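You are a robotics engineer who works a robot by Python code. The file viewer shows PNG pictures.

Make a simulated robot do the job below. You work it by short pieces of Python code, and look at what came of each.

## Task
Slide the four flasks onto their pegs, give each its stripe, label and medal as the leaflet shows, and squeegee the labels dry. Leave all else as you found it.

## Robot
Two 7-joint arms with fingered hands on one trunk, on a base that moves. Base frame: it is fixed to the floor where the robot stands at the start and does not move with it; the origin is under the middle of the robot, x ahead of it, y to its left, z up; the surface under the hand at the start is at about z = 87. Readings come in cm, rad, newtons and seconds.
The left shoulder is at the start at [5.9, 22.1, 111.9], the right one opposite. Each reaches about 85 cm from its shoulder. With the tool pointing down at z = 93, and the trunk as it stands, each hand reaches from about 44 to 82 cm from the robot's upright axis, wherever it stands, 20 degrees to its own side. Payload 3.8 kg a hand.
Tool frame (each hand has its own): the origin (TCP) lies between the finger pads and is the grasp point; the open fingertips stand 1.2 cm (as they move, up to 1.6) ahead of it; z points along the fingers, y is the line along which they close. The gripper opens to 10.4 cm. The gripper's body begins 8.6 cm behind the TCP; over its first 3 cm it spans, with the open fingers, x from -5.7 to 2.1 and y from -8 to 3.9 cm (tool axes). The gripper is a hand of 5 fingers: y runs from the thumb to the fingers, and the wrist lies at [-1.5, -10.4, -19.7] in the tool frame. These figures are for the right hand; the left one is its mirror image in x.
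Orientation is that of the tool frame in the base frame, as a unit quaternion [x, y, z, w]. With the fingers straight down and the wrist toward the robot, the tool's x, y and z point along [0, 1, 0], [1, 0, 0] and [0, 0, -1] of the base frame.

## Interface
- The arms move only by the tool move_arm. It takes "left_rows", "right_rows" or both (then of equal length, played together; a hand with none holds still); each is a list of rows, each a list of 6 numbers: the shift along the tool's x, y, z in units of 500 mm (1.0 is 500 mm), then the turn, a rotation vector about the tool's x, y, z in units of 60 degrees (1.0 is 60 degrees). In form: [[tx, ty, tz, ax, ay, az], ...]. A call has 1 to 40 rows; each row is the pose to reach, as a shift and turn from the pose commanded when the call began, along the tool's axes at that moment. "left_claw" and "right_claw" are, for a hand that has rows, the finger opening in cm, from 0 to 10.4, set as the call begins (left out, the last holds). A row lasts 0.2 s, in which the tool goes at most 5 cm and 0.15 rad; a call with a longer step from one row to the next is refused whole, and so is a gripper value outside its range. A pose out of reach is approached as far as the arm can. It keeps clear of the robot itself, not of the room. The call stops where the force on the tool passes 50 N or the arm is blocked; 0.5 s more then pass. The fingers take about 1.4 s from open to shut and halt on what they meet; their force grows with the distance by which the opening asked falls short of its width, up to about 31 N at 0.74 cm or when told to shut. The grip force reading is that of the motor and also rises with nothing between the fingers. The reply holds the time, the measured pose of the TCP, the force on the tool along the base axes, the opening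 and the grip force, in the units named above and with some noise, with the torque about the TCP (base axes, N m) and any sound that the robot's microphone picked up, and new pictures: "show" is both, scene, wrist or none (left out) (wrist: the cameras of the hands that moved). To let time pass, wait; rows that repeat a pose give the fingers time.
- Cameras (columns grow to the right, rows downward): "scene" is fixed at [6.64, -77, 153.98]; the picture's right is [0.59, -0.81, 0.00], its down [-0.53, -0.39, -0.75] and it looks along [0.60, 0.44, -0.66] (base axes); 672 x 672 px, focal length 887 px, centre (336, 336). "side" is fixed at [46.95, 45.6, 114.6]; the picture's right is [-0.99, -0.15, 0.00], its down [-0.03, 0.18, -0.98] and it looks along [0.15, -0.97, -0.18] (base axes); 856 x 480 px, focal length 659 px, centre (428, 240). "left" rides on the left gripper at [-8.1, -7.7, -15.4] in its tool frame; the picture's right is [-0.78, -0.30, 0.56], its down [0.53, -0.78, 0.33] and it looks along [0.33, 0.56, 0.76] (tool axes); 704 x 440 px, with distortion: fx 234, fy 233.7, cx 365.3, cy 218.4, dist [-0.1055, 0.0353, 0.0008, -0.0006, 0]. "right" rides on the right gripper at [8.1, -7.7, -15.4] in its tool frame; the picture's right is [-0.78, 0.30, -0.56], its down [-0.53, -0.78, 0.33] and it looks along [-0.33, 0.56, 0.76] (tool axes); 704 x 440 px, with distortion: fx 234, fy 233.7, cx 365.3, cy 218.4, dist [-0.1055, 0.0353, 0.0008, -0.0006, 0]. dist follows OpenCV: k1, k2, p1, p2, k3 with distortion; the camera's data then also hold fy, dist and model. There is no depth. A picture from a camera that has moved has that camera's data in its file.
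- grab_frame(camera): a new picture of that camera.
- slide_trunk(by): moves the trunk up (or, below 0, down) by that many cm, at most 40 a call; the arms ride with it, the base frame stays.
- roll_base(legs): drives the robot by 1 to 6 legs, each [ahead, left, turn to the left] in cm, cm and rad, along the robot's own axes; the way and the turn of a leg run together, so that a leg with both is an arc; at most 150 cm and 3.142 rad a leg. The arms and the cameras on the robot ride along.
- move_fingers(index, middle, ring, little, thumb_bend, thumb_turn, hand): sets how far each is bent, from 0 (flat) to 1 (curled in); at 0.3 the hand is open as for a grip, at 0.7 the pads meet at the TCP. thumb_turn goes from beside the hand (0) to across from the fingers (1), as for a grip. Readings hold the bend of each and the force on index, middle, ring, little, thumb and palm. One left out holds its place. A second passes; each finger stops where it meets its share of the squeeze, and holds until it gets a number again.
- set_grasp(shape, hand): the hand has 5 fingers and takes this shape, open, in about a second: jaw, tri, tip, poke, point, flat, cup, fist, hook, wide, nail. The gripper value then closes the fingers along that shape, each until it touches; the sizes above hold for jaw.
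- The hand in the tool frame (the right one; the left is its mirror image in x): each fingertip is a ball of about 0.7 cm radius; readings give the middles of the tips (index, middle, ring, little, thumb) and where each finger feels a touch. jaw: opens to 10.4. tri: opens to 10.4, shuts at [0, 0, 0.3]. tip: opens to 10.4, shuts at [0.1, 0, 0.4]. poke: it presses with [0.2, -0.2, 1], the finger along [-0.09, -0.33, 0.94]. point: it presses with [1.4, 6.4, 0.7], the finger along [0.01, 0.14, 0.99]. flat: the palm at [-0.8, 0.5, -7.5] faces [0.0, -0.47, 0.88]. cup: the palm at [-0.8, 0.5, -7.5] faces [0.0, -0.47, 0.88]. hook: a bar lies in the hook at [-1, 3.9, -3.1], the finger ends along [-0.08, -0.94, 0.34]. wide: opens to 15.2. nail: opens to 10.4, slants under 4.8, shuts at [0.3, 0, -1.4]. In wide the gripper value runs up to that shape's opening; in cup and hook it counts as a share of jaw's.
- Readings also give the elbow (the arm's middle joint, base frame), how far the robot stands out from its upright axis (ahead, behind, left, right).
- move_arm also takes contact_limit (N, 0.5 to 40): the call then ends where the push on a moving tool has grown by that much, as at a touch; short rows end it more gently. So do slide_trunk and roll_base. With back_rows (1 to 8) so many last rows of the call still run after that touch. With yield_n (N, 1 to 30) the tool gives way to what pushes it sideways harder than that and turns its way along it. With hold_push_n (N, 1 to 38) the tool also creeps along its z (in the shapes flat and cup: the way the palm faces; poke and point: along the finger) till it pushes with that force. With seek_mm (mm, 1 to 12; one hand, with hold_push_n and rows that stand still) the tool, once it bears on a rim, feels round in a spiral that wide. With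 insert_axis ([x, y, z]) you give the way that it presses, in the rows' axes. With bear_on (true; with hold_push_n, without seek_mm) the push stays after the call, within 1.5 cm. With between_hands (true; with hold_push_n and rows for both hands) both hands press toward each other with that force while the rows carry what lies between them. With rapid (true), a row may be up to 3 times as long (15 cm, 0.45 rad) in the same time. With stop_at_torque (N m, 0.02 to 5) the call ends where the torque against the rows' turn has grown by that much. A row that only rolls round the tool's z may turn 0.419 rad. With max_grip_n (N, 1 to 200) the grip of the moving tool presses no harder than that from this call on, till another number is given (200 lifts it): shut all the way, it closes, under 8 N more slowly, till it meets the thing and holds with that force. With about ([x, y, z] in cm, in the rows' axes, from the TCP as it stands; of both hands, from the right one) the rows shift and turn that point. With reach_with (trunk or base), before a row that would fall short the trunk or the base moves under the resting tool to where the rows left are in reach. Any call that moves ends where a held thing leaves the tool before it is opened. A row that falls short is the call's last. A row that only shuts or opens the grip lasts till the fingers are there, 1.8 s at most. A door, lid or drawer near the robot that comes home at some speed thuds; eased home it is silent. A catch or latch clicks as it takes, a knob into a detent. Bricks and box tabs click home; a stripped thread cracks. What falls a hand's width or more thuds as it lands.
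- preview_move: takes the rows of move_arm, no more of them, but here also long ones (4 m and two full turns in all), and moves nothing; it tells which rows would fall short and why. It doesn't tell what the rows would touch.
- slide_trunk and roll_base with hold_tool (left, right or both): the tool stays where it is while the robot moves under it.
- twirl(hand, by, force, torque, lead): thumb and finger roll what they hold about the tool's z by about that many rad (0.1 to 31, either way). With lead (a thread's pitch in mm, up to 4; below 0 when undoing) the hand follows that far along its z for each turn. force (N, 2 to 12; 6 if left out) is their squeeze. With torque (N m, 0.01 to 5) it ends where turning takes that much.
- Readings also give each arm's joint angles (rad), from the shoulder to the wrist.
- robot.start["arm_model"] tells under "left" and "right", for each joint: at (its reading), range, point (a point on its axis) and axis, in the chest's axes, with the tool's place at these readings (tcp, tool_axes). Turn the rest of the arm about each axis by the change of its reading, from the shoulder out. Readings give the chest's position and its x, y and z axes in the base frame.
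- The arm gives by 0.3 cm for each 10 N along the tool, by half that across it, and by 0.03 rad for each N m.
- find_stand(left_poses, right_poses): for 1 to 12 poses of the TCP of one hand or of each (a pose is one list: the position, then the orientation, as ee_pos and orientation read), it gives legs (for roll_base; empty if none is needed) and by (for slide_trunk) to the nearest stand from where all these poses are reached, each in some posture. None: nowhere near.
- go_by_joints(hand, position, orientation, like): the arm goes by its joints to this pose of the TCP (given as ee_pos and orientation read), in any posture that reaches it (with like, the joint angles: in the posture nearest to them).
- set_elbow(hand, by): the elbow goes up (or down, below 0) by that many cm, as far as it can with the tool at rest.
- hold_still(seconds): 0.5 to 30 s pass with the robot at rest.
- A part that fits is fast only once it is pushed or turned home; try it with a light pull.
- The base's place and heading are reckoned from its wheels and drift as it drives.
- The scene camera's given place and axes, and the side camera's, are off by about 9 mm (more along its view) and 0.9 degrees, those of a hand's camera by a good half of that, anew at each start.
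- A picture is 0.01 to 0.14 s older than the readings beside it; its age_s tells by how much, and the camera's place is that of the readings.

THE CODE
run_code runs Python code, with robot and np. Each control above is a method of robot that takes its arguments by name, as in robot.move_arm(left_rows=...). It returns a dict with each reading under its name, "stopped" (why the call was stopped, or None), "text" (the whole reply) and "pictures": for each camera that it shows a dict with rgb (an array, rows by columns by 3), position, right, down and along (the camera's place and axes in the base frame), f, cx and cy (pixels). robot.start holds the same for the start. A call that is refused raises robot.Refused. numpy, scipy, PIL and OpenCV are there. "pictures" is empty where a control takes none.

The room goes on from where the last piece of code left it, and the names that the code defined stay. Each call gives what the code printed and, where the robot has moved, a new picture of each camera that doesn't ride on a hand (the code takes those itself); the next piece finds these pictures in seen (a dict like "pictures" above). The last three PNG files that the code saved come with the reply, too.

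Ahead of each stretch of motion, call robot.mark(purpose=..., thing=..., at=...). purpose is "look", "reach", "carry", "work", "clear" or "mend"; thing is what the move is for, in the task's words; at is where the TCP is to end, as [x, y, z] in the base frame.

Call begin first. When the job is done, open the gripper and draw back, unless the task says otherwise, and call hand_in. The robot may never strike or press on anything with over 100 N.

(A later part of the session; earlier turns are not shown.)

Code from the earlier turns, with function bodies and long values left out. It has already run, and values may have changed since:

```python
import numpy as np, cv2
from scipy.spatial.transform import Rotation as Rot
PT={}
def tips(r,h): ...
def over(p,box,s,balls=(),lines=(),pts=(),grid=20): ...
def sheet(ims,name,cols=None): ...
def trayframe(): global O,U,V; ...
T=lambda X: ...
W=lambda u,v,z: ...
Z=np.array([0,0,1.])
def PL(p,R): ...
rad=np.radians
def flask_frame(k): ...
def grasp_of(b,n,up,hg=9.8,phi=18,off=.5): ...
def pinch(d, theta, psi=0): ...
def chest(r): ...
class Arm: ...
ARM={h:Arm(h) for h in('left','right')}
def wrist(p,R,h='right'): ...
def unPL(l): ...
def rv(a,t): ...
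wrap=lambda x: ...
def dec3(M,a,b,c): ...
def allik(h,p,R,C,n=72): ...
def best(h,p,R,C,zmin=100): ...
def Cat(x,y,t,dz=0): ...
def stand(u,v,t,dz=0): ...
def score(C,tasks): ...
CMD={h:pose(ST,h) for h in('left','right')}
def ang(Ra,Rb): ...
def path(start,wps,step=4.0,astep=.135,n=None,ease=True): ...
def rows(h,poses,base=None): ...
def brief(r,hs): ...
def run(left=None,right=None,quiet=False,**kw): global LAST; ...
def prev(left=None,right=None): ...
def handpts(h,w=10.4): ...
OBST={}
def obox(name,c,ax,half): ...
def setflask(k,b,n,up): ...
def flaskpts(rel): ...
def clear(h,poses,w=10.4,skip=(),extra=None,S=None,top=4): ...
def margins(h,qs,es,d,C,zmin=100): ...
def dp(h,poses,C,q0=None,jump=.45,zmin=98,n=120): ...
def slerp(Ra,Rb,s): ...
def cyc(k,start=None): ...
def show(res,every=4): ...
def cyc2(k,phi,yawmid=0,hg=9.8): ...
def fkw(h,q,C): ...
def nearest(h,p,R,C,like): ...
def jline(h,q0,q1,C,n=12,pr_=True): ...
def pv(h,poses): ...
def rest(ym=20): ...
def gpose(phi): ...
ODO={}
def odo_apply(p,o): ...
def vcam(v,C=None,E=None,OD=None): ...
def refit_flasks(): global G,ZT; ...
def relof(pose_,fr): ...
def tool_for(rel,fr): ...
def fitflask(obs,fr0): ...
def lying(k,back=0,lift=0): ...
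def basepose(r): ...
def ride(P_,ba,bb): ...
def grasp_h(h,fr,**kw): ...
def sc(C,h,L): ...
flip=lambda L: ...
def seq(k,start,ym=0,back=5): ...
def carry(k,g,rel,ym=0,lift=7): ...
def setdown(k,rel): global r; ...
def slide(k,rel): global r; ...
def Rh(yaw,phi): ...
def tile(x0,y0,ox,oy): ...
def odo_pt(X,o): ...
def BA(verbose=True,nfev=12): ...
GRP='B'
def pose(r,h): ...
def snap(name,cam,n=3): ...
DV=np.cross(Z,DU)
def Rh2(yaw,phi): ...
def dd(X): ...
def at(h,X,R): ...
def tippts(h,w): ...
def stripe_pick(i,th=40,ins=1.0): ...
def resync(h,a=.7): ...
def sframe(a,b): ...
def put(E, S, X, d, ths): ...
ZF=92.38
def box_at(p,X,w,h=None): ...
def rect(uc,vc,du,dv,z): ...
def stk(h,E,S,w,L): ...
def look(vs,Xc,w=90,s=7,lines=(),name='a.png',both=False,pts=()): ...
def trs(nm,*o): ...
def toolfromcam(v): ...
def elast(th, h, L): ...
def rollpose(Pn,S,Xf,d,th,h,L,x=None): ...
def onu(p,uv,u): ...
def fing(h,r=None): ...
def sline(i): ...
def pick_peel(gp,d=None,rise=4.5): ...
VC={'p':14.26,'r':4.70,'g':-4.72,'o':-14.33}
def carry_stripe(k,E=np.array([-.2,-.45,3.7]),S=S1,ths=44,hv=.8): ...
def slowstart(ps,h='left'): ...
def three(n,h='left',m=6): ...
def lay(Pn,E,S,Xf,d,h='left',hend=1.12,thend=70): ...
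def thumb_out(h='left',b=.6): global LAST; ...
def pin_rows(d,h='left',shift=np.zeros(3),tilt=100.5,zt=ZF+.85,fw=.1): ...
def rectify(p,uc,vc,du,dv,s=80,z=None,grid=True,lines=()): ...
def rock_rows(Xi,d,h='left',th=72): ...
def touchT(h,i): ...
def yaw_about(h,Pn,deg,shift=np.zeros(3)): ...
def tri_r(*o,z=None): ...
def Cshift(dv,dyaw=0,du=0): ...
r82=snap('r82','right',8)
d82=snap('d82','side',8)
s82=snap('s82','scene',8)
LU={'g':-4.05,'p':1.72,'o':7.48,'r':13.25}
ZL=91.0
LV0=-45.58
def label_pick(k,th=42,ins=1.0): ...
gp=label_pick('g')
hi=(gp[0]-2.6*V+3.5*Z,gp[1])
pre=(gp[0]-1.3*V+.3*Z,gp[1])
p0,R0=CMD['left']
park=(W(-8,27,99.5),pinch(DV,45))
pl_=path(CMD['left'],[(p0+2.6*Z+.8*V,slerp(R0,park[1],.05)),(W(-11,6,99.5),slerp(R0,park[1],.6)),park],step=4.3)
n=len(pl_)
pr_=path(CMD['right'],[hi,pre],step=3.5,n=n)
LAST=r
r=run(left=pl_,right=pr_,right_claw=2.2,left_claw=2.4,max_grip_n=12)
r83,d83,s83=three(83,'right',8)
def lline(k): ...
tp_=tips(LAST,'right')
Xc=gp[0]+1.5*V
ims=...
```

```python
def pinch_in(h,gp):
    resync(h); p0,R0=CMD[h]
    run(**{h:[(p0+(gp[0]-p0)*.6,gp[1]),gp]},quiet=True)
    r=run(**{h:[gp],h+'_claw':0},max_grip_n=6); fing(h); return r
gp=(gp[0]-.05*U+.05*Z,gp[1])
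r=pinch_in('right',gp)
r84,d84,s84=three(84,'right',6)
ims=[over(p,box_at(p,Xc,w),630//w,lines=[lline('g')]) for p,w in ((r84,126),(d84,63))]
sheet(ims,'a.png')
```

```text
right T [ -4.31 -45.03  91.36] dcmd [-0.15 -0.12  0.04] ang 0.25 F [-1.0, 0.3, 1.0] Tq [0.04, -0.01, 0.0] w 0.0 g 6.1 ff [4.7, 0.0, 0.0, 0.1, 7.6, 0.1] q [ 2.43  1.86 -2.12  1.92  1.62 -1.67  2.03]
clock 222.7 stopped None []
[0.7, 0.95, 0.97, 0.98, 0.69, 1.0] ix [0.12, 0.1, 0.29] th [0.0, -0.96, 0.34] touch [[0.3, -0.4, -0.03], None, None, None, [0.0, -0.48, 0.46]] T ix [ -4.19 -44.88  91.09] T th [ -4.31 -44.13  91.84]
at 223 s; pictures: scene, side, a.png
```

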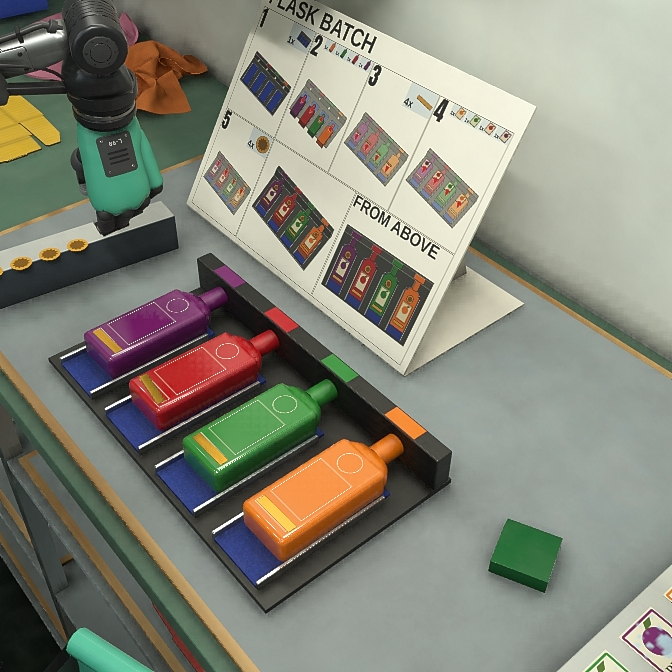

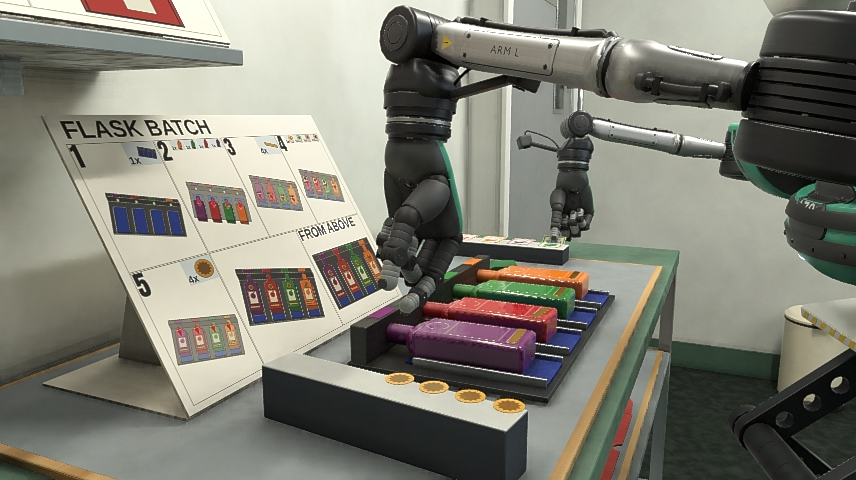

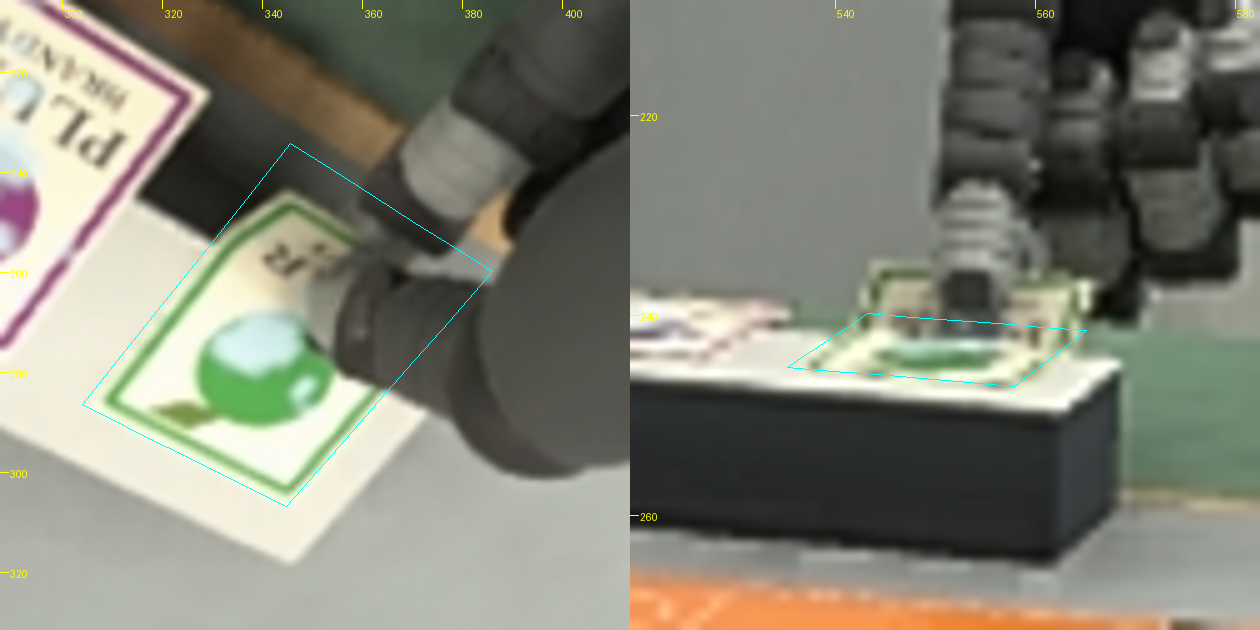

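```python
LO={'p':(-7.67,14.2,14.1),'r':(-7.66,4.85,4.86),'g':(-7.71,-4.8,-4.86),'o':(-7.64,-14.27,-14.32)}  # top u, v at top, v at bottom
EL=np.array([.1,-.65,5.1]); PLb=np.array([.08,-.43,.3]); SL=sframe(EL-PLb,[1,0,0])
def lblpts(E,S,w=4.2,L=5.78): b,n,a=S.T; return [[*(E+b*s*w/2-a*t),.05] for s in(-1,1) for t in(0,L)]
def carry_label(k,E=EL,S=SL,ths=40,hv=.9):
    p0,R0=CMD['right']; tp=put(E,S,W(LO[k][0]+.05,LO[k][1],ZF+.03),U,ths); hov=(tp[0]+hv*Z,tp[1]); t0=T(p0); t1=T(hov[0])
    peel=[(p0+.25*V+.8*Z,R0),(p0+.7*V+2*Z,R0),(p0+1.3*V+3.5*Z,R0),(p0+2.2*V+5.3*Z,R0)]
    b=(W(t0[0]-1.5,t0[1]+6,99),slerp(R0,tp[1],.12))
    c=(W(t1[0]+(t0[0]-t1[0])*.1,t1[1]+(t0[1]-t1[1])*.15,99),slerp(R0,tp[1],.92))
    ps=peel+path(peel[-1],[b,c,hov],step=4.0,astep=.135)
    clear('right',ps[4:],S=np.vstack([tippts('right',0),lblpts(E,S)])); print(len(ps),pv('right',ps))
    return ps,tp
ps,tp=carry_label('g')
print([T(p).round(1).tolist() for p,R in ps])
print(pv('right',ps+[at('right',W(-12.3,-4.8,93.5),pinch(U,72)),at('right',W(-12.3,-4.8,93.5),pinch(U,101))]))
```

```text
clear right 14 rows [(0.91, 'fg', 13, (2.2, -0.6, 5.1)), (3.18, 'fo', 11, (2.2, -0.6, 5.1)), (3.59, 'tray', 13, (2.2, -0.6, 5.1)), (4.09, 'lstand', 0, (2.2, -0.6, 5.1))]
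18 right hand would fall short: row 11, 12, 13, 14, 15, 16, 17, 18 (row 11: joint 2, 7 at its end (1 is at the shoulder); short by 2.8 cm and 0.14 rad; another posture of the arm reaches the last pose; with reach_with the robot looks for a place from which the rows are in reach)
[[-4.2, -44.6, 92.1], [-4.2, -44.2, 93.3], [-4.2, -43.6, 94.8], [-4.2, -42.7, 96.6], [-4.8, -41.2, 97.8], [-5.8, -38.5, 99.0], [-6.5, -35.6, 99.0], [-7.1, -33.0, 99.0], [-7.7, -30.4, 99.0], [-8.2, -27.8, 99.0], [-8.7, -25.2, 99.0], [-9.2, -22.4, 99.0], [-9.7, -19.5, 99.0], [-10.2, -16.1, 99.0], [-10.8, -12.3, 99.0], [-11.4, -8.5, 98.4], [-11.7, -5.9, 96.9], [-11.9, -4.7, 96.3]]
right hand would fall short: row 11, 12, 13, 14, 15, 16, 17, 18, 19, 20 (row 11: joint 2, 7 at its end (1 is at the shoulder); short by 2.8 cm and 0.14 rad; another posture of the arm reaches the last pose; with reach_with the robot looks for a place from which the rows are in reach)
at 223 s; pictures: scene, side
```

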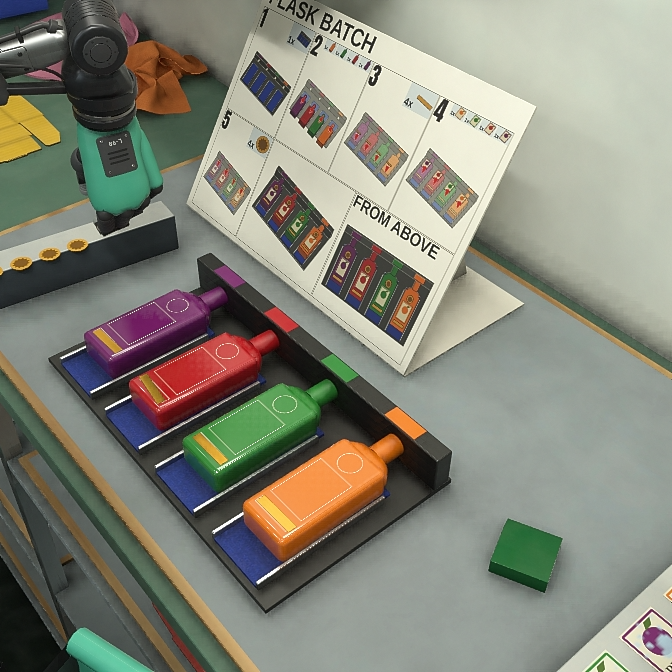

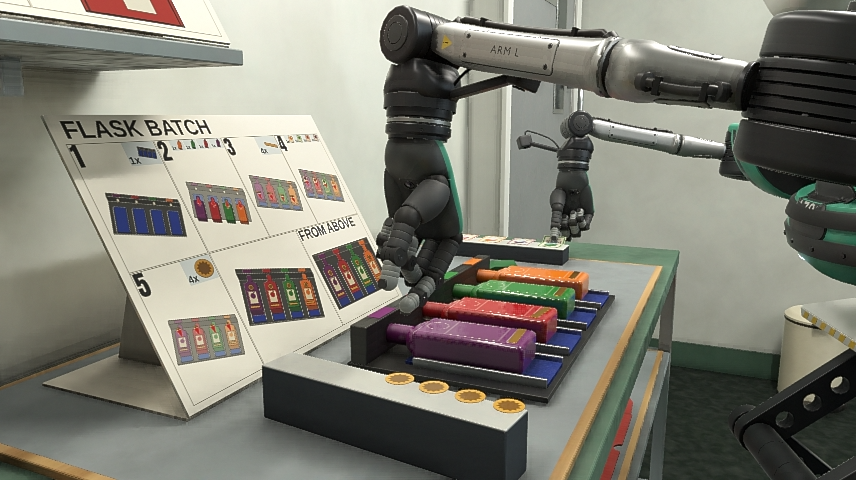

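```python
C=chest(LAST)
def sols(h,pose_,sgn,C=C,zmin=100):
    qs,es,d=allik(h,*pose_,C,120)
    if not len(qs): return None
    m,ew=margins(h,qs,es,d,C,zmin); ok=(np.sign(qs[:,5])==sgn)
    if not ok.any(): return None
    i=np.where(ok)[0][m[ok].argmax()]; return round(m[i],2),qs[i].round(2).tolist(),T(ew[i]).round(0).tolist()
for sgn in (1,-1):
    print('branch',sgn)
    for k in 'gr': print(' pick',k,sols('right',label_pick(k),sgn))
    for k in 'ogr':
        for th in (42,72,100): print(' place',k,th,sols('right',at('right',W(-12.3,LO[k][1],93.5+(th==42)*3),pinch(U,th)),sgn))
```

```text
branch 1
 pick g (0.6, [0.76, 1.94, -0.8, 1.91, -1.15, 1.23, -1.23], [-36.0, -62.0, 120.0])
 pick r (0.55, [2.01, 1.18, -1.97, 1.04, -1.22, 1.46, -1.43], [-21.0, -55.0, 114.0])
 place o 42 (0.24, [2.71, 0.55, -2.28, 2.27, -1.18, 1.07, 1.69], [-22.0, -42.0, 132.0])
 place o 72 (0.57, [2.2, 0.73, -1.98, 1.93, -0.95, 1.43, 1.37], [-16.0, -44.0, 121.0])
 place o 100 (0.35, [2.17, 0.56, -2.17, 1.53, -0.46, 1.65, 1.02], [-15.0, -40.0, 121.0])
 place g 42 (0.52, [2.43, 0.33, -2.03, 1.99, -1.22, 1.21, 1.79], [-18.0, -34.0, 129.0])
 place g 72 (0.6, [2.14, 0.42, -1.92, 1.66, -0.89, 1.41, 1.41], [-15.0, -35.0, 122.0])
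 place g 100 (0.35, [2.11, 0.25, -2.17, 1.25, -0.33, 1.65, 1.03], [-14.0, -31.0, 121.0])
 place r 42 (0.51, [2.09, 0.11, -1.74, 1.63, -1.42, 1.47, 1.81], [-16.0, -26.0, 122.0])
 place r 72 (0.5, [2.0, 0.11, -1.79, 1.28, -0.94, 1.5, 1.43], [-15.0, -26.0, 119.0])
 place r 100 (0.22, [2.02, -0.15, -2.3, 0.73, -0.12, 1.78, 0.99], [-18.0, -20.0, 118.0])
branch -1
 pick g (0.6, [0.76, 1.94, -0.8, 1.91, 1.99, -1.23, 1.91], [-36.0, -62.0, 120.0])
 pick r (0.55, [2.01, 1.18, -1.97, 1.04, 1.93, -1.46, 1.71], [-21.0, -55.0, 114.0])
 place o 42 (0.24, [2.71, 0.55, -2.28, 2.27, 1.97, -1.07, -1.45], [-22.0, -42.0, 132.0])
 place o 72 (0.57, [2.2, 0.73, -1.98, 1.93, 2.19, -1.43, -1.77], [-16.0, -44.0, 121.0])
 place o 100 (0.29, [2.05, 0.62, -2.0, 1.53, 2.57, -1.7, -2.03], [-14.0, -41.0, 118.0])
 place g 42 (0.52, [2.43, 0.33, -2.03, 1.99, 1.92, -1.21, -1.35], [-18.0, -34.0, 129.0])
 place g 72 (0.6, [2.14, 0.42, -1.92, 1.66, 2.25, -1.41, -1.73], [-15.0, -35.0, 122.0])
 place g 100 (0.28, [1.92, 0.34, -1.87, 1.25, 2.57, -1.73, -1.96], [-13.0, -32.0, 116.0])
 place r 42 (0.51, [2.09, 0.11, -1.74, 1.63, 1.73, -1.47, -1.33], [-16.0, -26.0, 122.0])
 place r 72 (0.5, [2.0, 0.11, -1.79, 1.28, 2.2, -1.5, -1.71], [-15.0, -26.0, 119.0])
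 place r 100 (0.18, [1.88, -0.07, -1.92, 0.73, 2.66, -1.83, -2.02], [-16.0, -21.0, 115.0])
at 223 s; pictures: none, as the robot has not moved
```

```python
p0,R0=CMD['right']
peel=ps[:4]+[(p0+3.4*V+7.8*Z,R0),(p0+4.6*V+10.3*Z-.5*U,R0),(p0+5.2*V+11.7*Z-.8*U,R0)]
print(pv('right',peel))
robot.mark(purpose='carry',thing='label for the green flask',at=list(map(float,tp[0])))
r=run(right=peel); fing('right')
r85,d85,s85=three(85,'right',6)
pR,RR=pose(LAST,'right'); Xc=pR+RR@np.array([0,-.5,2.3])
fr_,fd,fs_=look((r85,d85,s85),Xc,105,6,lines=[stk('right',EL,SL,4.2,5.78)],both=True)
```

```text
every row is in reach
right T [ -4.97 -39.87 103.  ] dcmd [-0.02 -0.19 -0.02] ang 0.36 F [-0.6, -0.2, -0.2] Tq [0.04, -0.03, 0.02] w 0.0 g 6.2 ff [5.9, 0.0, 0.1, 0.1, 6.4, 0.0] q [ 2.48  1.68 -1.9   1.96  1.82 -1.86  2.26]
clock 224.7 stopped None []
[0.7, 1.0, 1.0, 1.0, 0.69, 1.0] ix [0.12, 0.1, 0.29] th [-0.01, -0.86, 0.27] touch [[0.21, -0.28, 0.31], None, None, None, [0.16, -0.46, 0.33]] T ix [ -4.85 -39.72 102.73] T th [ -4.97 -39.09 103.45]
at 225 s; pictures: scene, side, a.png
```

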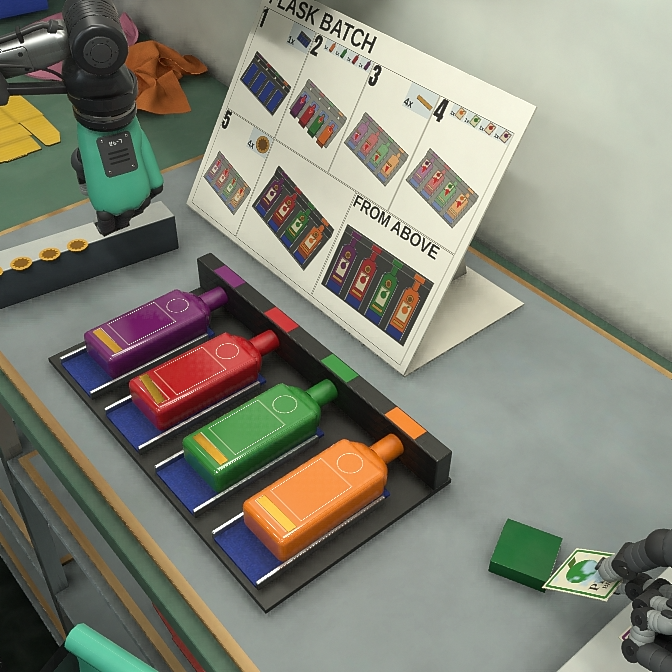

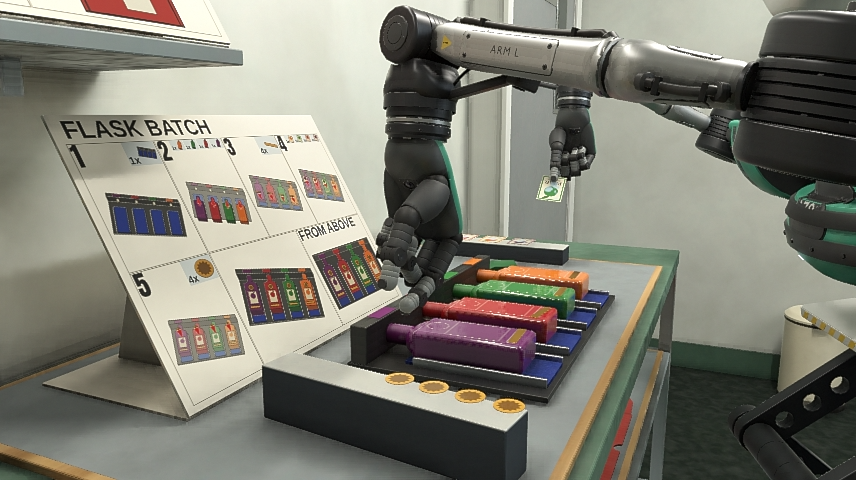

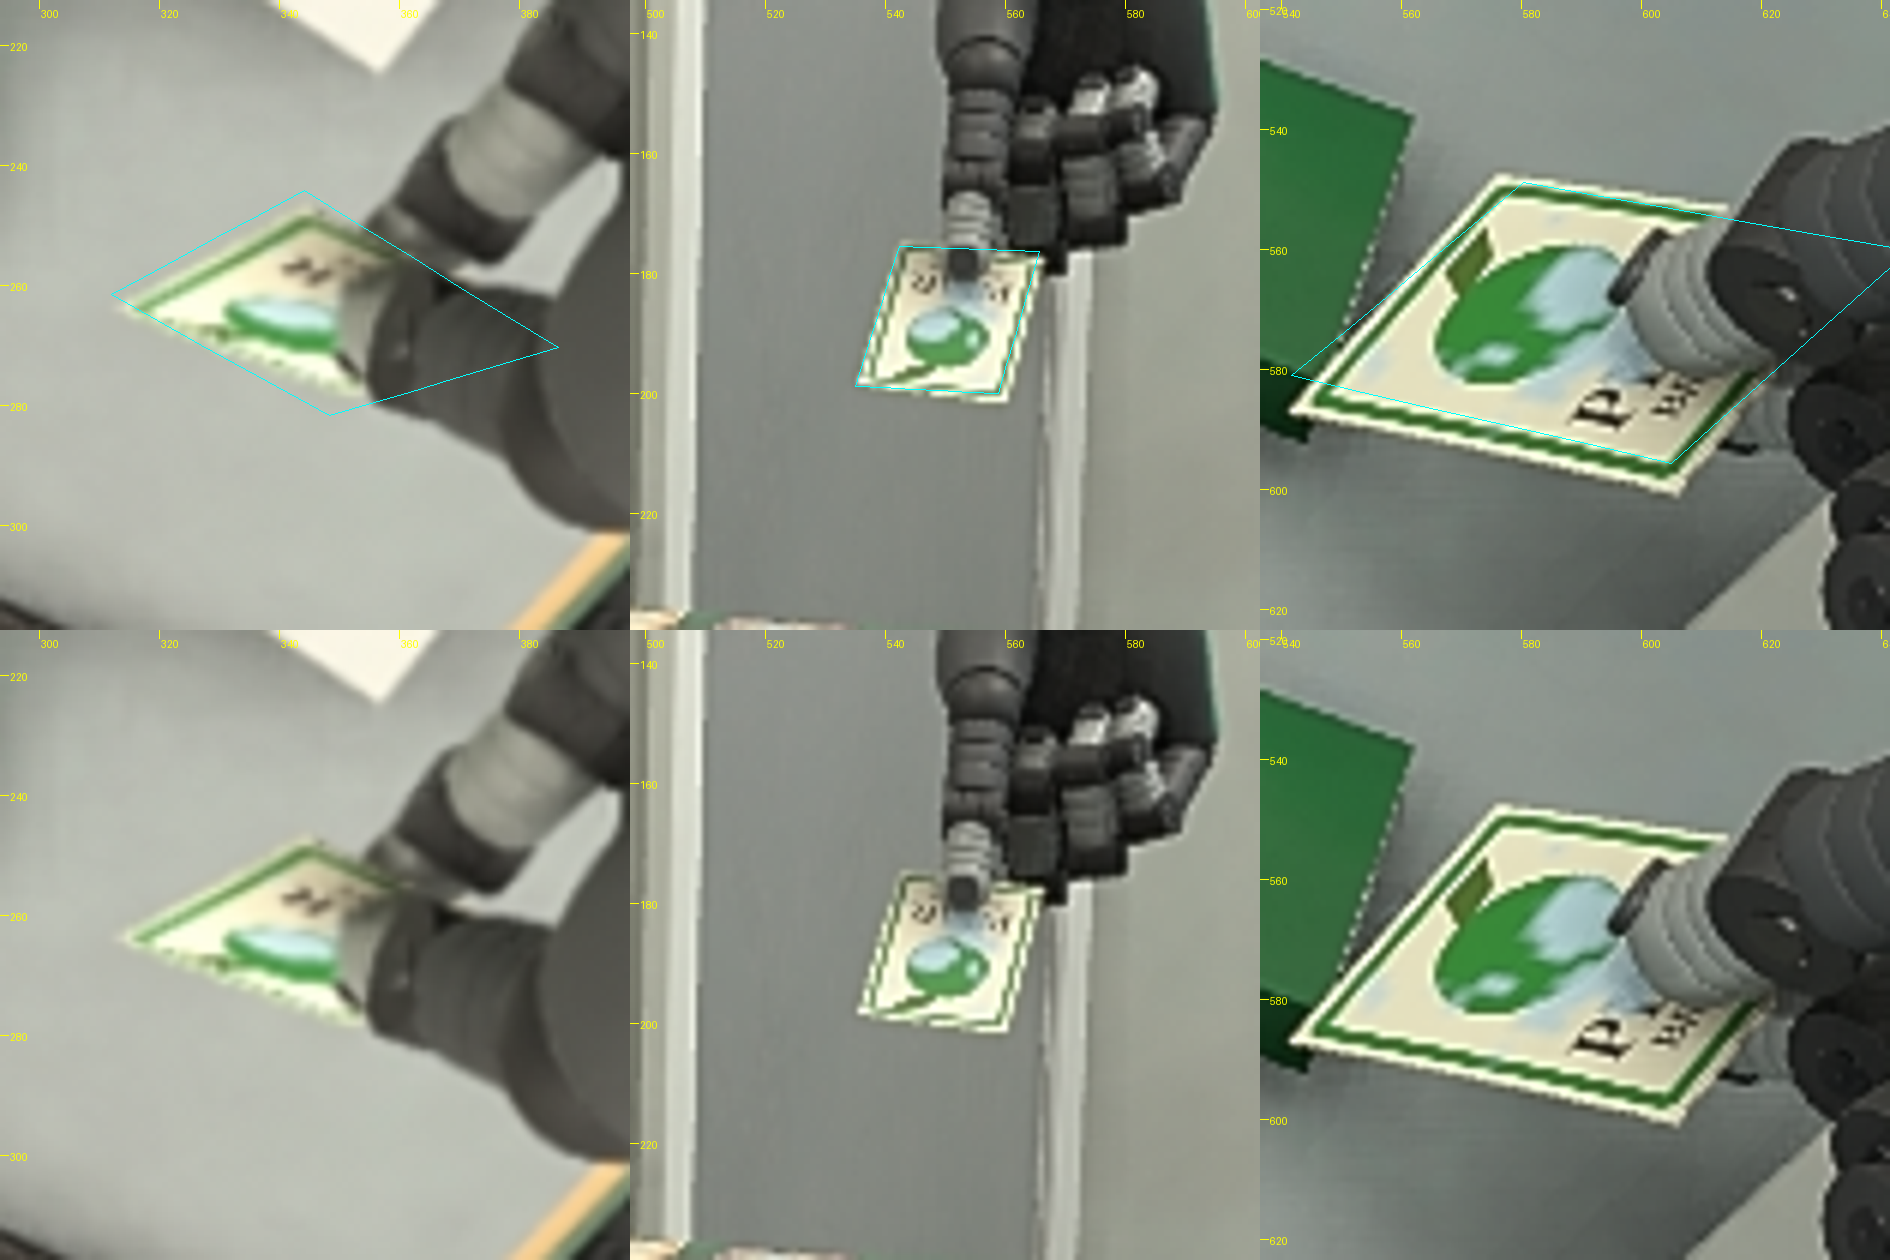

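```python
pL,RL=pR,RR
c1=trs('far+x',(r85,fr_(122,938)),(d85,fd(857,1012)),(s85,fs_(1497,805)))
c2=trs('far-x',(d85,fd(1007,1032)),(s85,fs_(1288,1042)))
c3=trs('near+x',(r85,fr_(310,838)),(d85,fd(900,872)))
c4=trs('near-x',(d85,fd(1043,885)),(s85,fs_(1678,1125)))
tl_=lambda X:RR.T@(X-pR)
Eg=tl_((c1+c2)/2); Ng=tl_((c3+c4)/2); Sg=sframe(Eg-Ng,tl_(c1)-tl_(c2)+tl_(c3)-tl_(c4)); print(Eg,Ng,Sg.round(3),np.linalg.norm(Eg-Ng),np.linalg.norm(c1-c2))
tp=put(Eg,Sg,W(LO['g'][0]+.05,LO['g'][1],ZF+.03),U,42)
mid=(tp[0]+6.5*Z-3*V,tp[1]); print(T(mid[0]))
q0=np.array(LAST['right_joint angles']); q1=nearest('right',*mid,C,np.array([2.4,.5,-2.0,2.0,-1.3,1.4,1.8])); print(q1)
L=jline('right',q0,q1,C,9,False); print([T(p).round(0).tolist() for p,R in L])
clear('right',L,S=np.vstack([tippts('right',0),lblpts(Eg,Sg)]))
```

```text
far+x [ -2.95 -35.51 100.16] [ 2.01 -0.84  5.14] [[-1.1, 0.6], [0.5, 0.2], [1.2, 0.3]]
far-x [ -7.19 -35.85  99.79] [-2.22 -0.33  5.13] [[0.1, 0.1], [0.1, -0.2]]
near+x [ -2.87 -40.02 103.9 ] [ 2.09 -0.57 -0.71] [[-0.6, -0.3], [0.3, -0.1]]
near-x [ -7.09 -40.33 103.6 ] [-2.12 -0.13 -0.74] [[0.2, 0.2], [0.4, -0.7]]
[-0.11 -0.58  5.14] [-0.02 -0.35 -0.73] [[ 0.99  0.11 -0.01]
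 [-0.11  0.99 -0.04]
 [ 0.01  0.04  1.  ]] 5.868017866970483 4.261619615439589
[-11.75  -7.79 102.08]
[ 2.42  0.54 -1.89  2.02 -1.19  1.35  1.79]
[[-5.0, -39.0, 103.0], [6.0, -36.0, 108.0], [13.0, -29.0, 118.0], [12.0, -18.0, 127.0], [3.0, -6.0, 129.0], [-8.0, 2.0, 124.0], [-16.0, 3.0, 114.0], [-16.0, -2.0, 105.0], [-12.0, -8.0, 102.0]]
clear right 9 rows [(6.5, 'fg', 8, (-2.2, -0.3, 5.1)), (6.67, 'fo', 8, (2.0, -0.8, 5.2)), (8.01, 'ng', 8, (-2.2, -0.3, 5.1)), (8.63, 'fr', 7, (2.0, -0.8, 5.2))]
at 225 s; pictures: none, as the robot has not moved
```

```python
def unodo(p,R):
    o=ODO[GRP]; x=np.array(p,float)
    for _ in range(5): x=x+(p-odo_pt(x,o))
    return x,rv(Z,-o[2])[0]@R
x,Rx=unodo(*mid)
r=robot.go_by_joints(hand='right',position=list(map(float,x)),orientation=list(map(float,Rot.from_matrix(Rx).as_quat())),like=list(map(float,q1))); LAST=r
CMD['right']=mid; brief(r,['right']); fing('right')
```

```text
Traceback (most recent call last):
  File "code157", line 7, in <module>
    r=robot.go_by_joints(hand='right',position=list(map(float,x)),orientation=list(map(float,Rot.from_matrix(Rx).as_quat())),like=list(map(float,q1))); LAST=r
Refused: it found no way there; nothing moved
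at 225 s; pictures: scene, side
```

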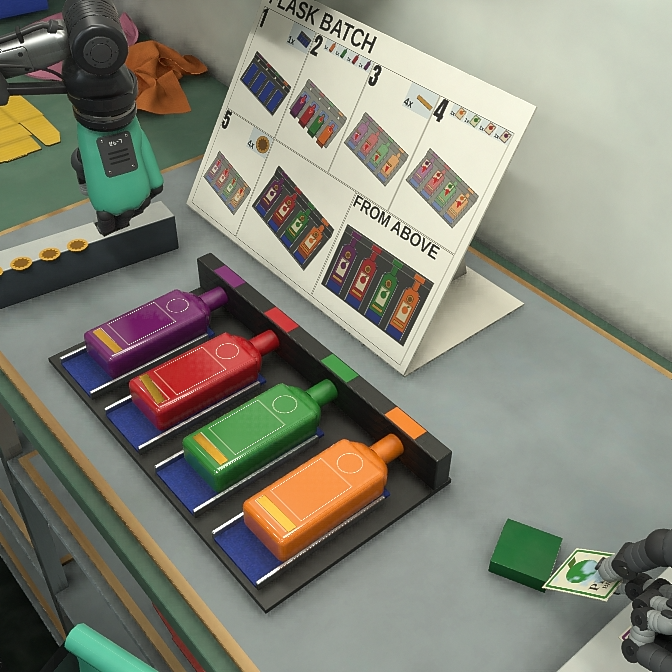

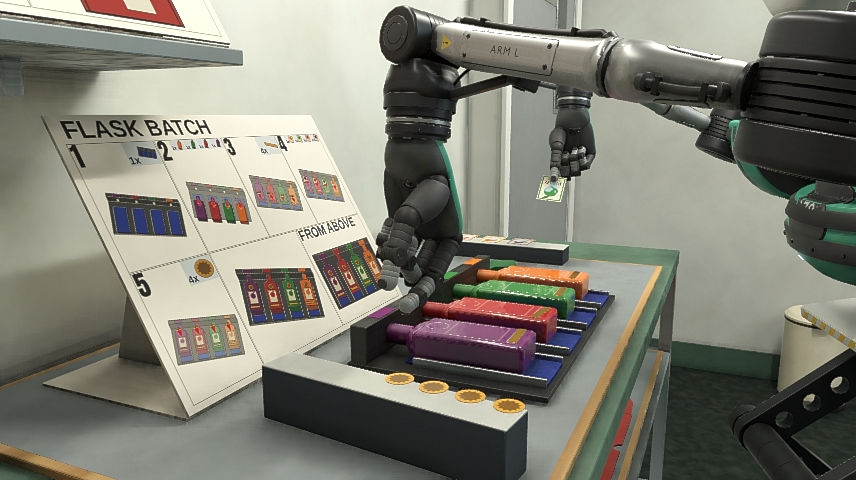

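```python
from scipy.optimize import minimize
A=ARM['right']
def devi(qa,qb,n=9):
    P_=np.array([fkw('right',qa+s*(qb-qa),C)[0] for s in np.linspace(0,1,n)]); d=P_[-1]-P_[0]; t=np.clip((P_-P_[0])@d/(d@d),0,1)
    return np.linalg.norm(P_-P_[0]-t[:,None]*d,axis=1).max(),P_[:,2].min(),np.linalg.norm(np.diff(P_,axis=0),axis=1).sum()
hov=(tp[0]+.9*Z,tp[1]); qh=nearest('right',*hov,C,q1)
def cost(q):
    p,R,ps_=fkw('right',q,C); d,zm,ln=devi(q0,q); t=T(p)
    c=ln/10+np.linalg.norm(p-hov[0])/10+2*ang(R,hov[1])+.5*np.linalg.norm(q-qh)+.3*np.linalg.norm(q-q0)
    c+=max(0,d-15)**2+max(0,101-zm)**2+max(0,102-p[2])**2+50*max(0,.55-q[5])**2+50*np.sum(np.maximum(0,.25-np.minimum(q-A.lo,A.hi-q))**2)+max(0,t[1]+8)**2*.2
    return c
bestq=None
for s in (.65,.8,1.):
    o_=minimize(cost,q0+s*(q1-q0),method='BFGS',options={'maxiter':60}); p,R,ps_=fkw('right',o_.x,C)
    print(round(o_.fun,2),o_.x.round(2),T(p).round(1),'ang',np.degrees(ang(R,hov[1])).round(),np.round(devi(q0,o_.x,15),1),'elbow',T(ps_[3]).round())
    if bestq is None or o_.fun<bestq[0]: bestq=(o_.fun,o_.x)
qe=bestq[1]; L=jline('right',q0,qe,C,9,False); print([T(p).round(0).tolist() for p,R in L])
clear('right',L,S=np.vstack([tippts('right',0),lblpts(Eg,Sg)]))
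```

```text
10.28 [ 2.03  1.27 -2.32  2.29  2.1   0.54  2.75] [ -0.2 -11.2 102. ] ang 89.0 [  2.8 101.1  30.8] elbow [-23. -57. 113.]
11.0 [ 2.24  1.38 -2.32  2.23  0.32  0.53 -0.13] [ -8.7  -9.3 102. ] ang 87.0 [ 15.2 101.5  46.1] elbow [-26. -59. 114.]
11.0 [ 2.24  1.38 -2.32  2.23  0.32  0.53 -0.13] [ -8.7  -9.3 102. ] ang 87.0 [ 15.2 101.5  46.1] elbow [-26. -59. 114.]
[[-5.0, -39.0, 103.0], [-2.0, -33.0, 102.0], [-1.0, -27.0, 101.0], [0.0, -21.0, 101.0], [1.0, -17.0, 101.0], [0.0, -13.0, 102.0], [0.0, -11.0, 102.0], [0.0, -11.0, 102.0], [-0.0, -11.0, 102.0]]
clear right 9 rows [(0.97, 'fo', 8, (0.6, 2.6, -9.0)), (1.68, 'no', 8, (0.6, 2.6, -9.0)), (2.89, 'wall', 6, (0.6, 2.6, -9.0)), (3.65, 'tray', 8, (0.6, 2.6, -9.0))]
at 225 s; pictures: none, as the robot has not moved
```

```python
SH=np.vstack([tippts('right',0),lblpts(Eg,Sg)])
mid=(tp[0]+4.5*Z-1.5*V,tp[1]); q1=nearest('right',*mid,C,q1)
def leg(qa,qb,n=8):
    F_=[fkw('right',qa+s*(qb-qa),C) for s in np.linspace(0,1,n)]; P_=np.array([f[0] for f in F_]); d=P_[-1]-P_[0]; t=np.clip((P_-P_[0])@d/(d@d),0,1)
    low=min(((f[0]+SH[:,:3]@f[1].T)[:,2]-SH[:,3]).min() for f in F_[1:-1]+[F_[0]]); rot=sum(ang(a[1],b[1]) for a,b in zip(F_,F_[1:]))
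    return np.linalg.norm(P_-P_[0]-t[:,None]*d,axis=1).max(),low,np.linalg.norm(np.diff(P_,axis=0),axis=1).sum(),rot,min(P_[0,2],P_[-1,2])-P_[:,2].min()
def cost2(q):
    c=0
    for a,b in ((q0,q),(q,q1)):
        d,low,ln,rot,sink=leg(a,b); c+=ln/10+rot*.7+.3*np.linalg.norm(a-b)+max(0,d-14)**2+max(0,98-low)**2+max(0,sink-2)**2
    return c+50*np.sum(np.maximum(0,.25-np.minimum(q-A.lo,A.hi-q))**2)+30*max(0,.3-abs(q[5]))**2
res_=[]
for s in (.4,.7):
    o_=minimize(cost2,q0+s*(q1-q0),method='BFGS',options={'maxiter':50}); p,R,ps_=fkw('right',o_.x,C); res_.append((o_.fun,o_.x))
    print(round(o_.fun,2),o_.x.round(2),T(p).round(1),np.round(leg(q0,o_.x,15),1),np.round(leg(o_.x,q1,15),1),'elbow',T(ps_[3]).round(),'wrist',T(ps_[5]).round())
qm=min(res_,key=lambda x:x[0])[1]
L=jline('right',q0,qm,C,7,False)+jline('right',qm,q1,C,7,False); print([T(p).round(0).tolist() for p,R in L]); clear('right',L,S=SH)
```

```text
13.95 [ 2.75  2.3  -2.29  2.28  0.34 -0.29  1.13] [  6.5 -41.5 113.1] [ 7.7 98.2 24.2  2.4  0.9] [14.5 96.7 54.3  3.3  0. ] elbow [-42. -59.  96.] wrist [-14. -49. 110.]
13.95 [ 2.75  2.3  -2.29  2.28  0.34 -0.29  1.13] [  6.5 -41.5 113.1] [ 7.7 98.2 24.2  2.4  0.9] [14.5 96.7 54.3  3.3  0. ] elbow [-42. -59.  96.] wrist [-14. -49. 110.]
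[[-5.0, -39.0, 103.0], [0.0, -41.0, 102.0], [5.0, -43.0, 103.0], [7.0, -44.0, 105.0], [9.0, -44.0, 107.0], [8.0, -44.0, 110.0], [7.0, -42.0, 113.0], [7.0, -42.0, 113.0], [5.0, -32.0, 120.0], [1.0, -21.0, 121.0], [-5.0, -12.0, 115.0], [-9.0, -8.0, 108.0], [-11.0, -7.0, 102.0], [-12.0, -6.0, 100.0]]
clear right 14 rows [(4.5, 'fg', 13, (-2.2, -0.3, 5.1)), (5.4, 'fo', 13, (2.0, -0.8, 5.2)), (6.33, 'ng', 13, (-2.2, -0.3, 5.1)), (7.18, 'tray', 13, (-2.2, -0.3, 5.1))]
at 225 s; pictures: none, as the robot has not moved
```

```python
def gbj(h,pose_,q):
    global LAST
    x,Rx=unodo(*pose_)
    r=robot.go_by_joints(hand=h,position=list(map(float,x)),orientation=list(map(float,Rot.from_matrix(Rx).as_quat())),like=list(map(float,q))); LAST=r
    CMD[h]=pose_; brief(r,[h]); return r
pm,Rm_,_=fkw('right',qm,C)
r=gbj('right',(pm,Rm_),qm)
r=gbj('right',mid,q1); fing('right')
```

```text
Traceback (most recent call last):
  File "code160", line 8, in <module>
    r=gbj('right',(pm,Rm_),qm)
  File "code160", line 5, in gbj
    r=robot.go_by_joints(hand=h,position=list(map(float,x)),orientation=list(map(float,Rot.from_matrix(Rx).as_quat())),like=list(map(float,q))); LAST=r
Refused: it found no way there; nothing moved
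at 225 s; pictures: scene, side
```

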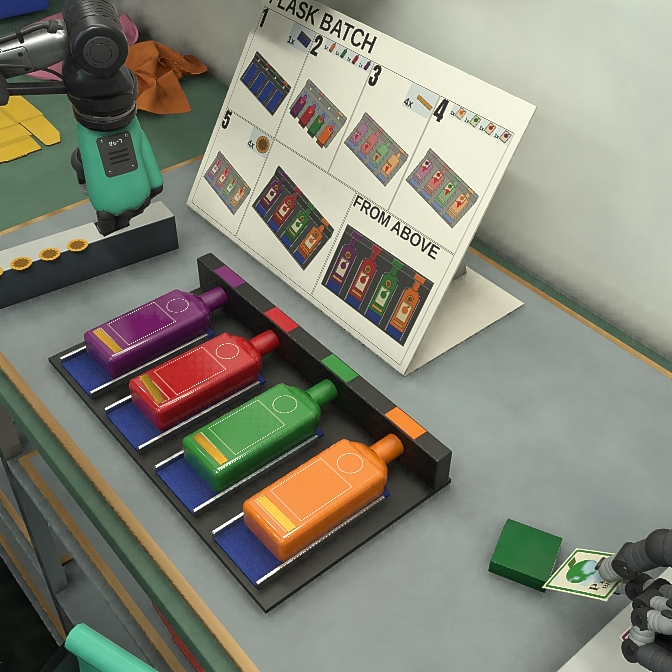

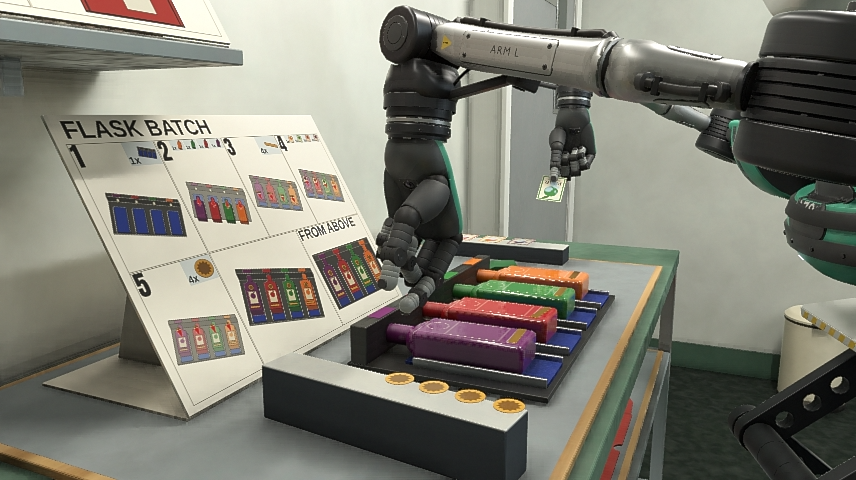

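```python
p0,R0=CMD['right']; hov=(tp[0]+.9*Z,tp[1])
def longway(start,end,zmid=101,n=34,turn=270,bulge=0):
    p0,R0=start; p1,R1=end; Ry=rv(Z,rad(turn))[0]; dR=Rot.from_matrix(R1@(Ry@R0).T).as_rotvec(); out=[]
    w=np.ones(n); w[0]=.55; w[-1]=.4; w[-2]=.75; s=np.cumsum(w)/w.sum()
    for x in s:
        y=x*x*(3-2*x)*.5+.5*x; p=p0+(p1-p0)*y+U*bulge*np.sin(np.pi*x); p[2]=np.interp(x,[0,.3,.8,1],[p0[2],zmid,zmid-1.5,p1[2]])
        out.append((p,Rot.from_rotvec(dR*x).as_matrix()@rv(Z,rad(turn)*x)[0]@R0))
    return out
for b in (0,5,10):
    ps=longway(CMD['right'],hov,bulge=b,n=35); print(b,max(ang(a[1],b_[1]) for a,b_ in zip(ps,ps[1:])),pv('right',ps)[:300])
print(LAST['text'])
```

```text
0 0.1373120608640542 right hand would fall short: row 24, 25, 26, 27, 28, 29, 30, 31, 32, 33, 34, 35 (row 24: joint 2, 7 at its end (1 is at the shoulder); short by 0.6 cm and 2.688 rad; another posture of the arm reaches the last pose; with reach_with the robot looks for a place from which the rows are in reach)
5 0.1373120608640542 right hand would fall short: row 24, 25, 26, 27, 28, 29, 30, 31, 32, 33, 34, 35 (row 24: joint 2, 7 at its end (1 is at the shoulder); short by 0.7 cm and 2.635 rad; another posture of the arm reaches the last pose; with reach_with the robot looks for a place from which the rows are in reach)
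10 0.1373120608640542 right hand would fall short: row 24, 25, 26, 27, 28, 29, 30, 31, 32, 33, 34, 35 (row 24: joint 3, 7 at its end (1 is at the shoulder); short by 0.6 cm and 2.653 rad; another posture of the arm reaches the last pose; with reach_with the robot looks for a place from which the rows are in reach)
clock: 224.7
left_ee_pos: [58.75, -8.71, 99.47]
left_orientation: [0.908, -0.18, 0.074, -0.372]
left_wrist_force: [0.0, -0.2, -0.4]
left_wrist_torque: [-0.01, 0.03, -0.03]
left_grip_width: 2.44
left_gripper_force: 0.2
left_shape: tip
left_bend: [0.61, 0.93, 0.95, 0.96, 0.61, 1.0]
left_finger forces: [0.1, 0.0, 0.1, 0.0, 0.0, 0.1]
left_fingertips: [[0.01, 1.83, 0.44], [0.88, -0.36, -4.68], [2.5, -0.67, -5.4], [3.63, -0.78, -6.18], [0.01, -1.95, 0.27]]
left_joint angles: [1.873, 0.679, -1.501, 1.379, 1.51, -1.768, -1.337]
left_elbow: [29.96, 2.03, 115.28]
right_ee_pos: [44.05, -74.03, 103.0]
right_orientation: [0.906, -0.123, 0.053, -0.401]
right_wrist_force: [-0.6, -0.2, -0.2]
right_wrist_torque: [0.04, -0.03, 0.02]
right_grip_width: 0.0
right_gripper_force: 6.2
right_shape: tip
right_bend: [0.7, 1.0, 1.0, 1.0, 0.69, 1.0]
right_finger forces: [5.9, 0.0, 0.1, 0.1, 6.4, 0.0]
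right_fingertips: [[0.12, 0.1, 0.29], [-0.86, -0.38, -5.85], [-2.46, -0.55, -6.49], [-3.71, -0.67, -7.03], [-0.01, -0.86, 0.27]]
right_touch: [[0.21, -0.28, 0.31], -, -, -, [0.16, -0.46, 0.33]]
right_joint angles: [2.482, 1.682, -1.897, 1.957, 1.819, -1.862, 2.26]
right_elbow: [11.31, -88.93, 110.75]
right joints allow a turn about the tool's z of: [1.047, -3.316]
trunk travel left (down, up): [-20.0, 25.7]
robot x, y, heading: [2.1, -38.4, 0.06]
stands out: [62.3, 32.3, 45.0, 57.5]
chest position: [4.2, -37.75, 112.59]
chest axes: [[0.9831, 0.0607, -0.1729], [-0.0616, 0.9981, 0.0001], [0.1726, 0.0106, 0.9849]]
at 225 s; pictures: scene, side
```

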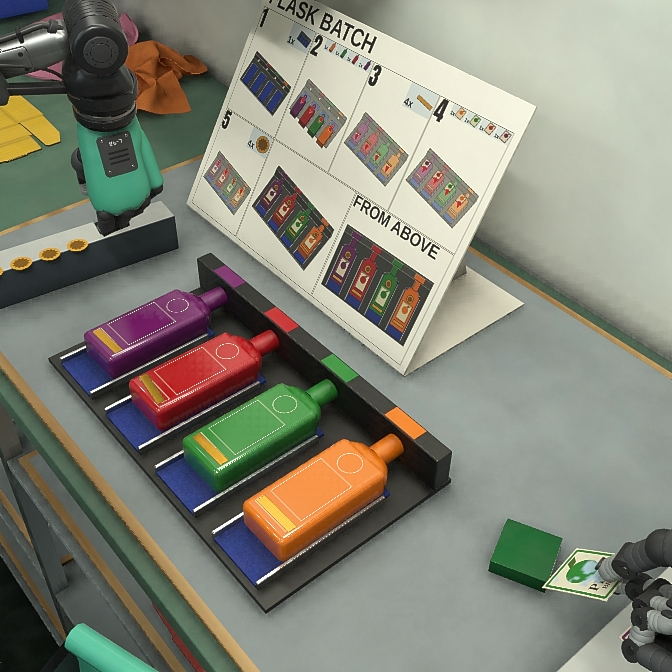

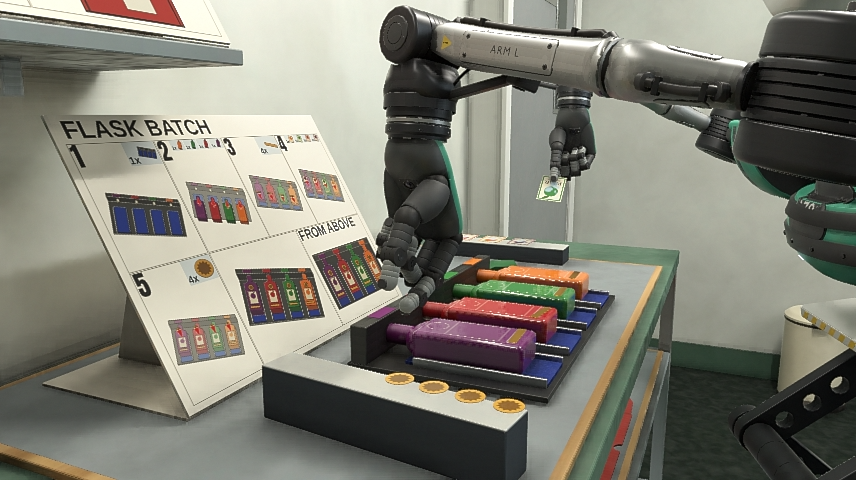

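```python
def cost3(q):
    p,R,ps_=fkw('right',q,C)
    return cost2(q)+max(0,107-ps_[3][2])**2*.1+30*max(0,.35-q[5])**2
o_=minimize(cost3,q0+.7*(q1-q0),method='BFGS',options={'maxiter':60}); qm=o_.x; p,R,ps_=fkw('right',qm,C)
print(round(o_.fun,2),qm.round(2),T(p).round(1),np.round(leg(q0,qm,15),1),np.round(leg(qm,q1,15),1),'elbow',T(ps_[3]).round(),'wrist',T(ps_[5]).round())
L=jline('right',q0,qm,C,7,False)+jline('right',qm,q1,C,7,False); print([T(p).round(0).tolist() for p,R in L]); clear('right',L,S=SH)
# check the model against the readings
pf,Rf,_=fkw('right',q0,C); print(pf,LAST['right_ee_pos'],np.degrees(ang(Rf,Rot.from_quat(LAST['right_orientation']).as_matrix())),ODO[GRP])
```

```text
13.9 [ 2.73  1.81 -2.31  2.   -0.33  0.39  1.01] [  8.  -30.  116.5] [14.1 99.5 44.3  3.6  0. ] [ 4.6 97.1 36.6  2.   0. ] elbow [-34. -62. 107.] wrist [ -6. -47. 116.]
[[-5.0, -39.0, 103.0], [5.0, -41.0, 104.0], [12.0, -43.0, 109.0], [15.0, -42.0, 115.0], [15.0, -39.0, 120.0], [12.0, -35.0, 120.0], [8.0, -30.0, 117.0], [8.0, -30.0, 117.0], [5.0, -22.0, 115.0], [1.0, -17.0, 112.0], [-3.0, -13.0, 108.0], [-6.0, -10.0, 105.0], [-9.0, -8.0, 102.0], [-12.0, -6.0, 100.0]]
clear right 14 rows [(4.5, 'fg', 13, (-2.2, -0.3, 5.1)), (5.4, 'fo', 13, (2.0, -0.8, 5.2)), (6.33, 'ng', 13, (-2.2, -0.3, 5.1)), (6.98, 'no', 12, (2.0, -0.8, 5.2))]
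[ 44.03 -73.78 103.15] [44.05, -74.03, 103.0] 0.2218999065551848 [-0.07 -0.23  0.  ]
at 225 s; pictures: none, as the robot has not moved
```

```python
pm,Rm_,_=fkw('right',qm,C)
try:
    r=gbj('right',(pm,Rm_),qm)
    r=gbj('right',mid,q1); fing('right')
except robot.Refused as e: print('refused',e)
```

```text
refused it found no way there; nothing moved
at 225 s; pictures: scene, side
```

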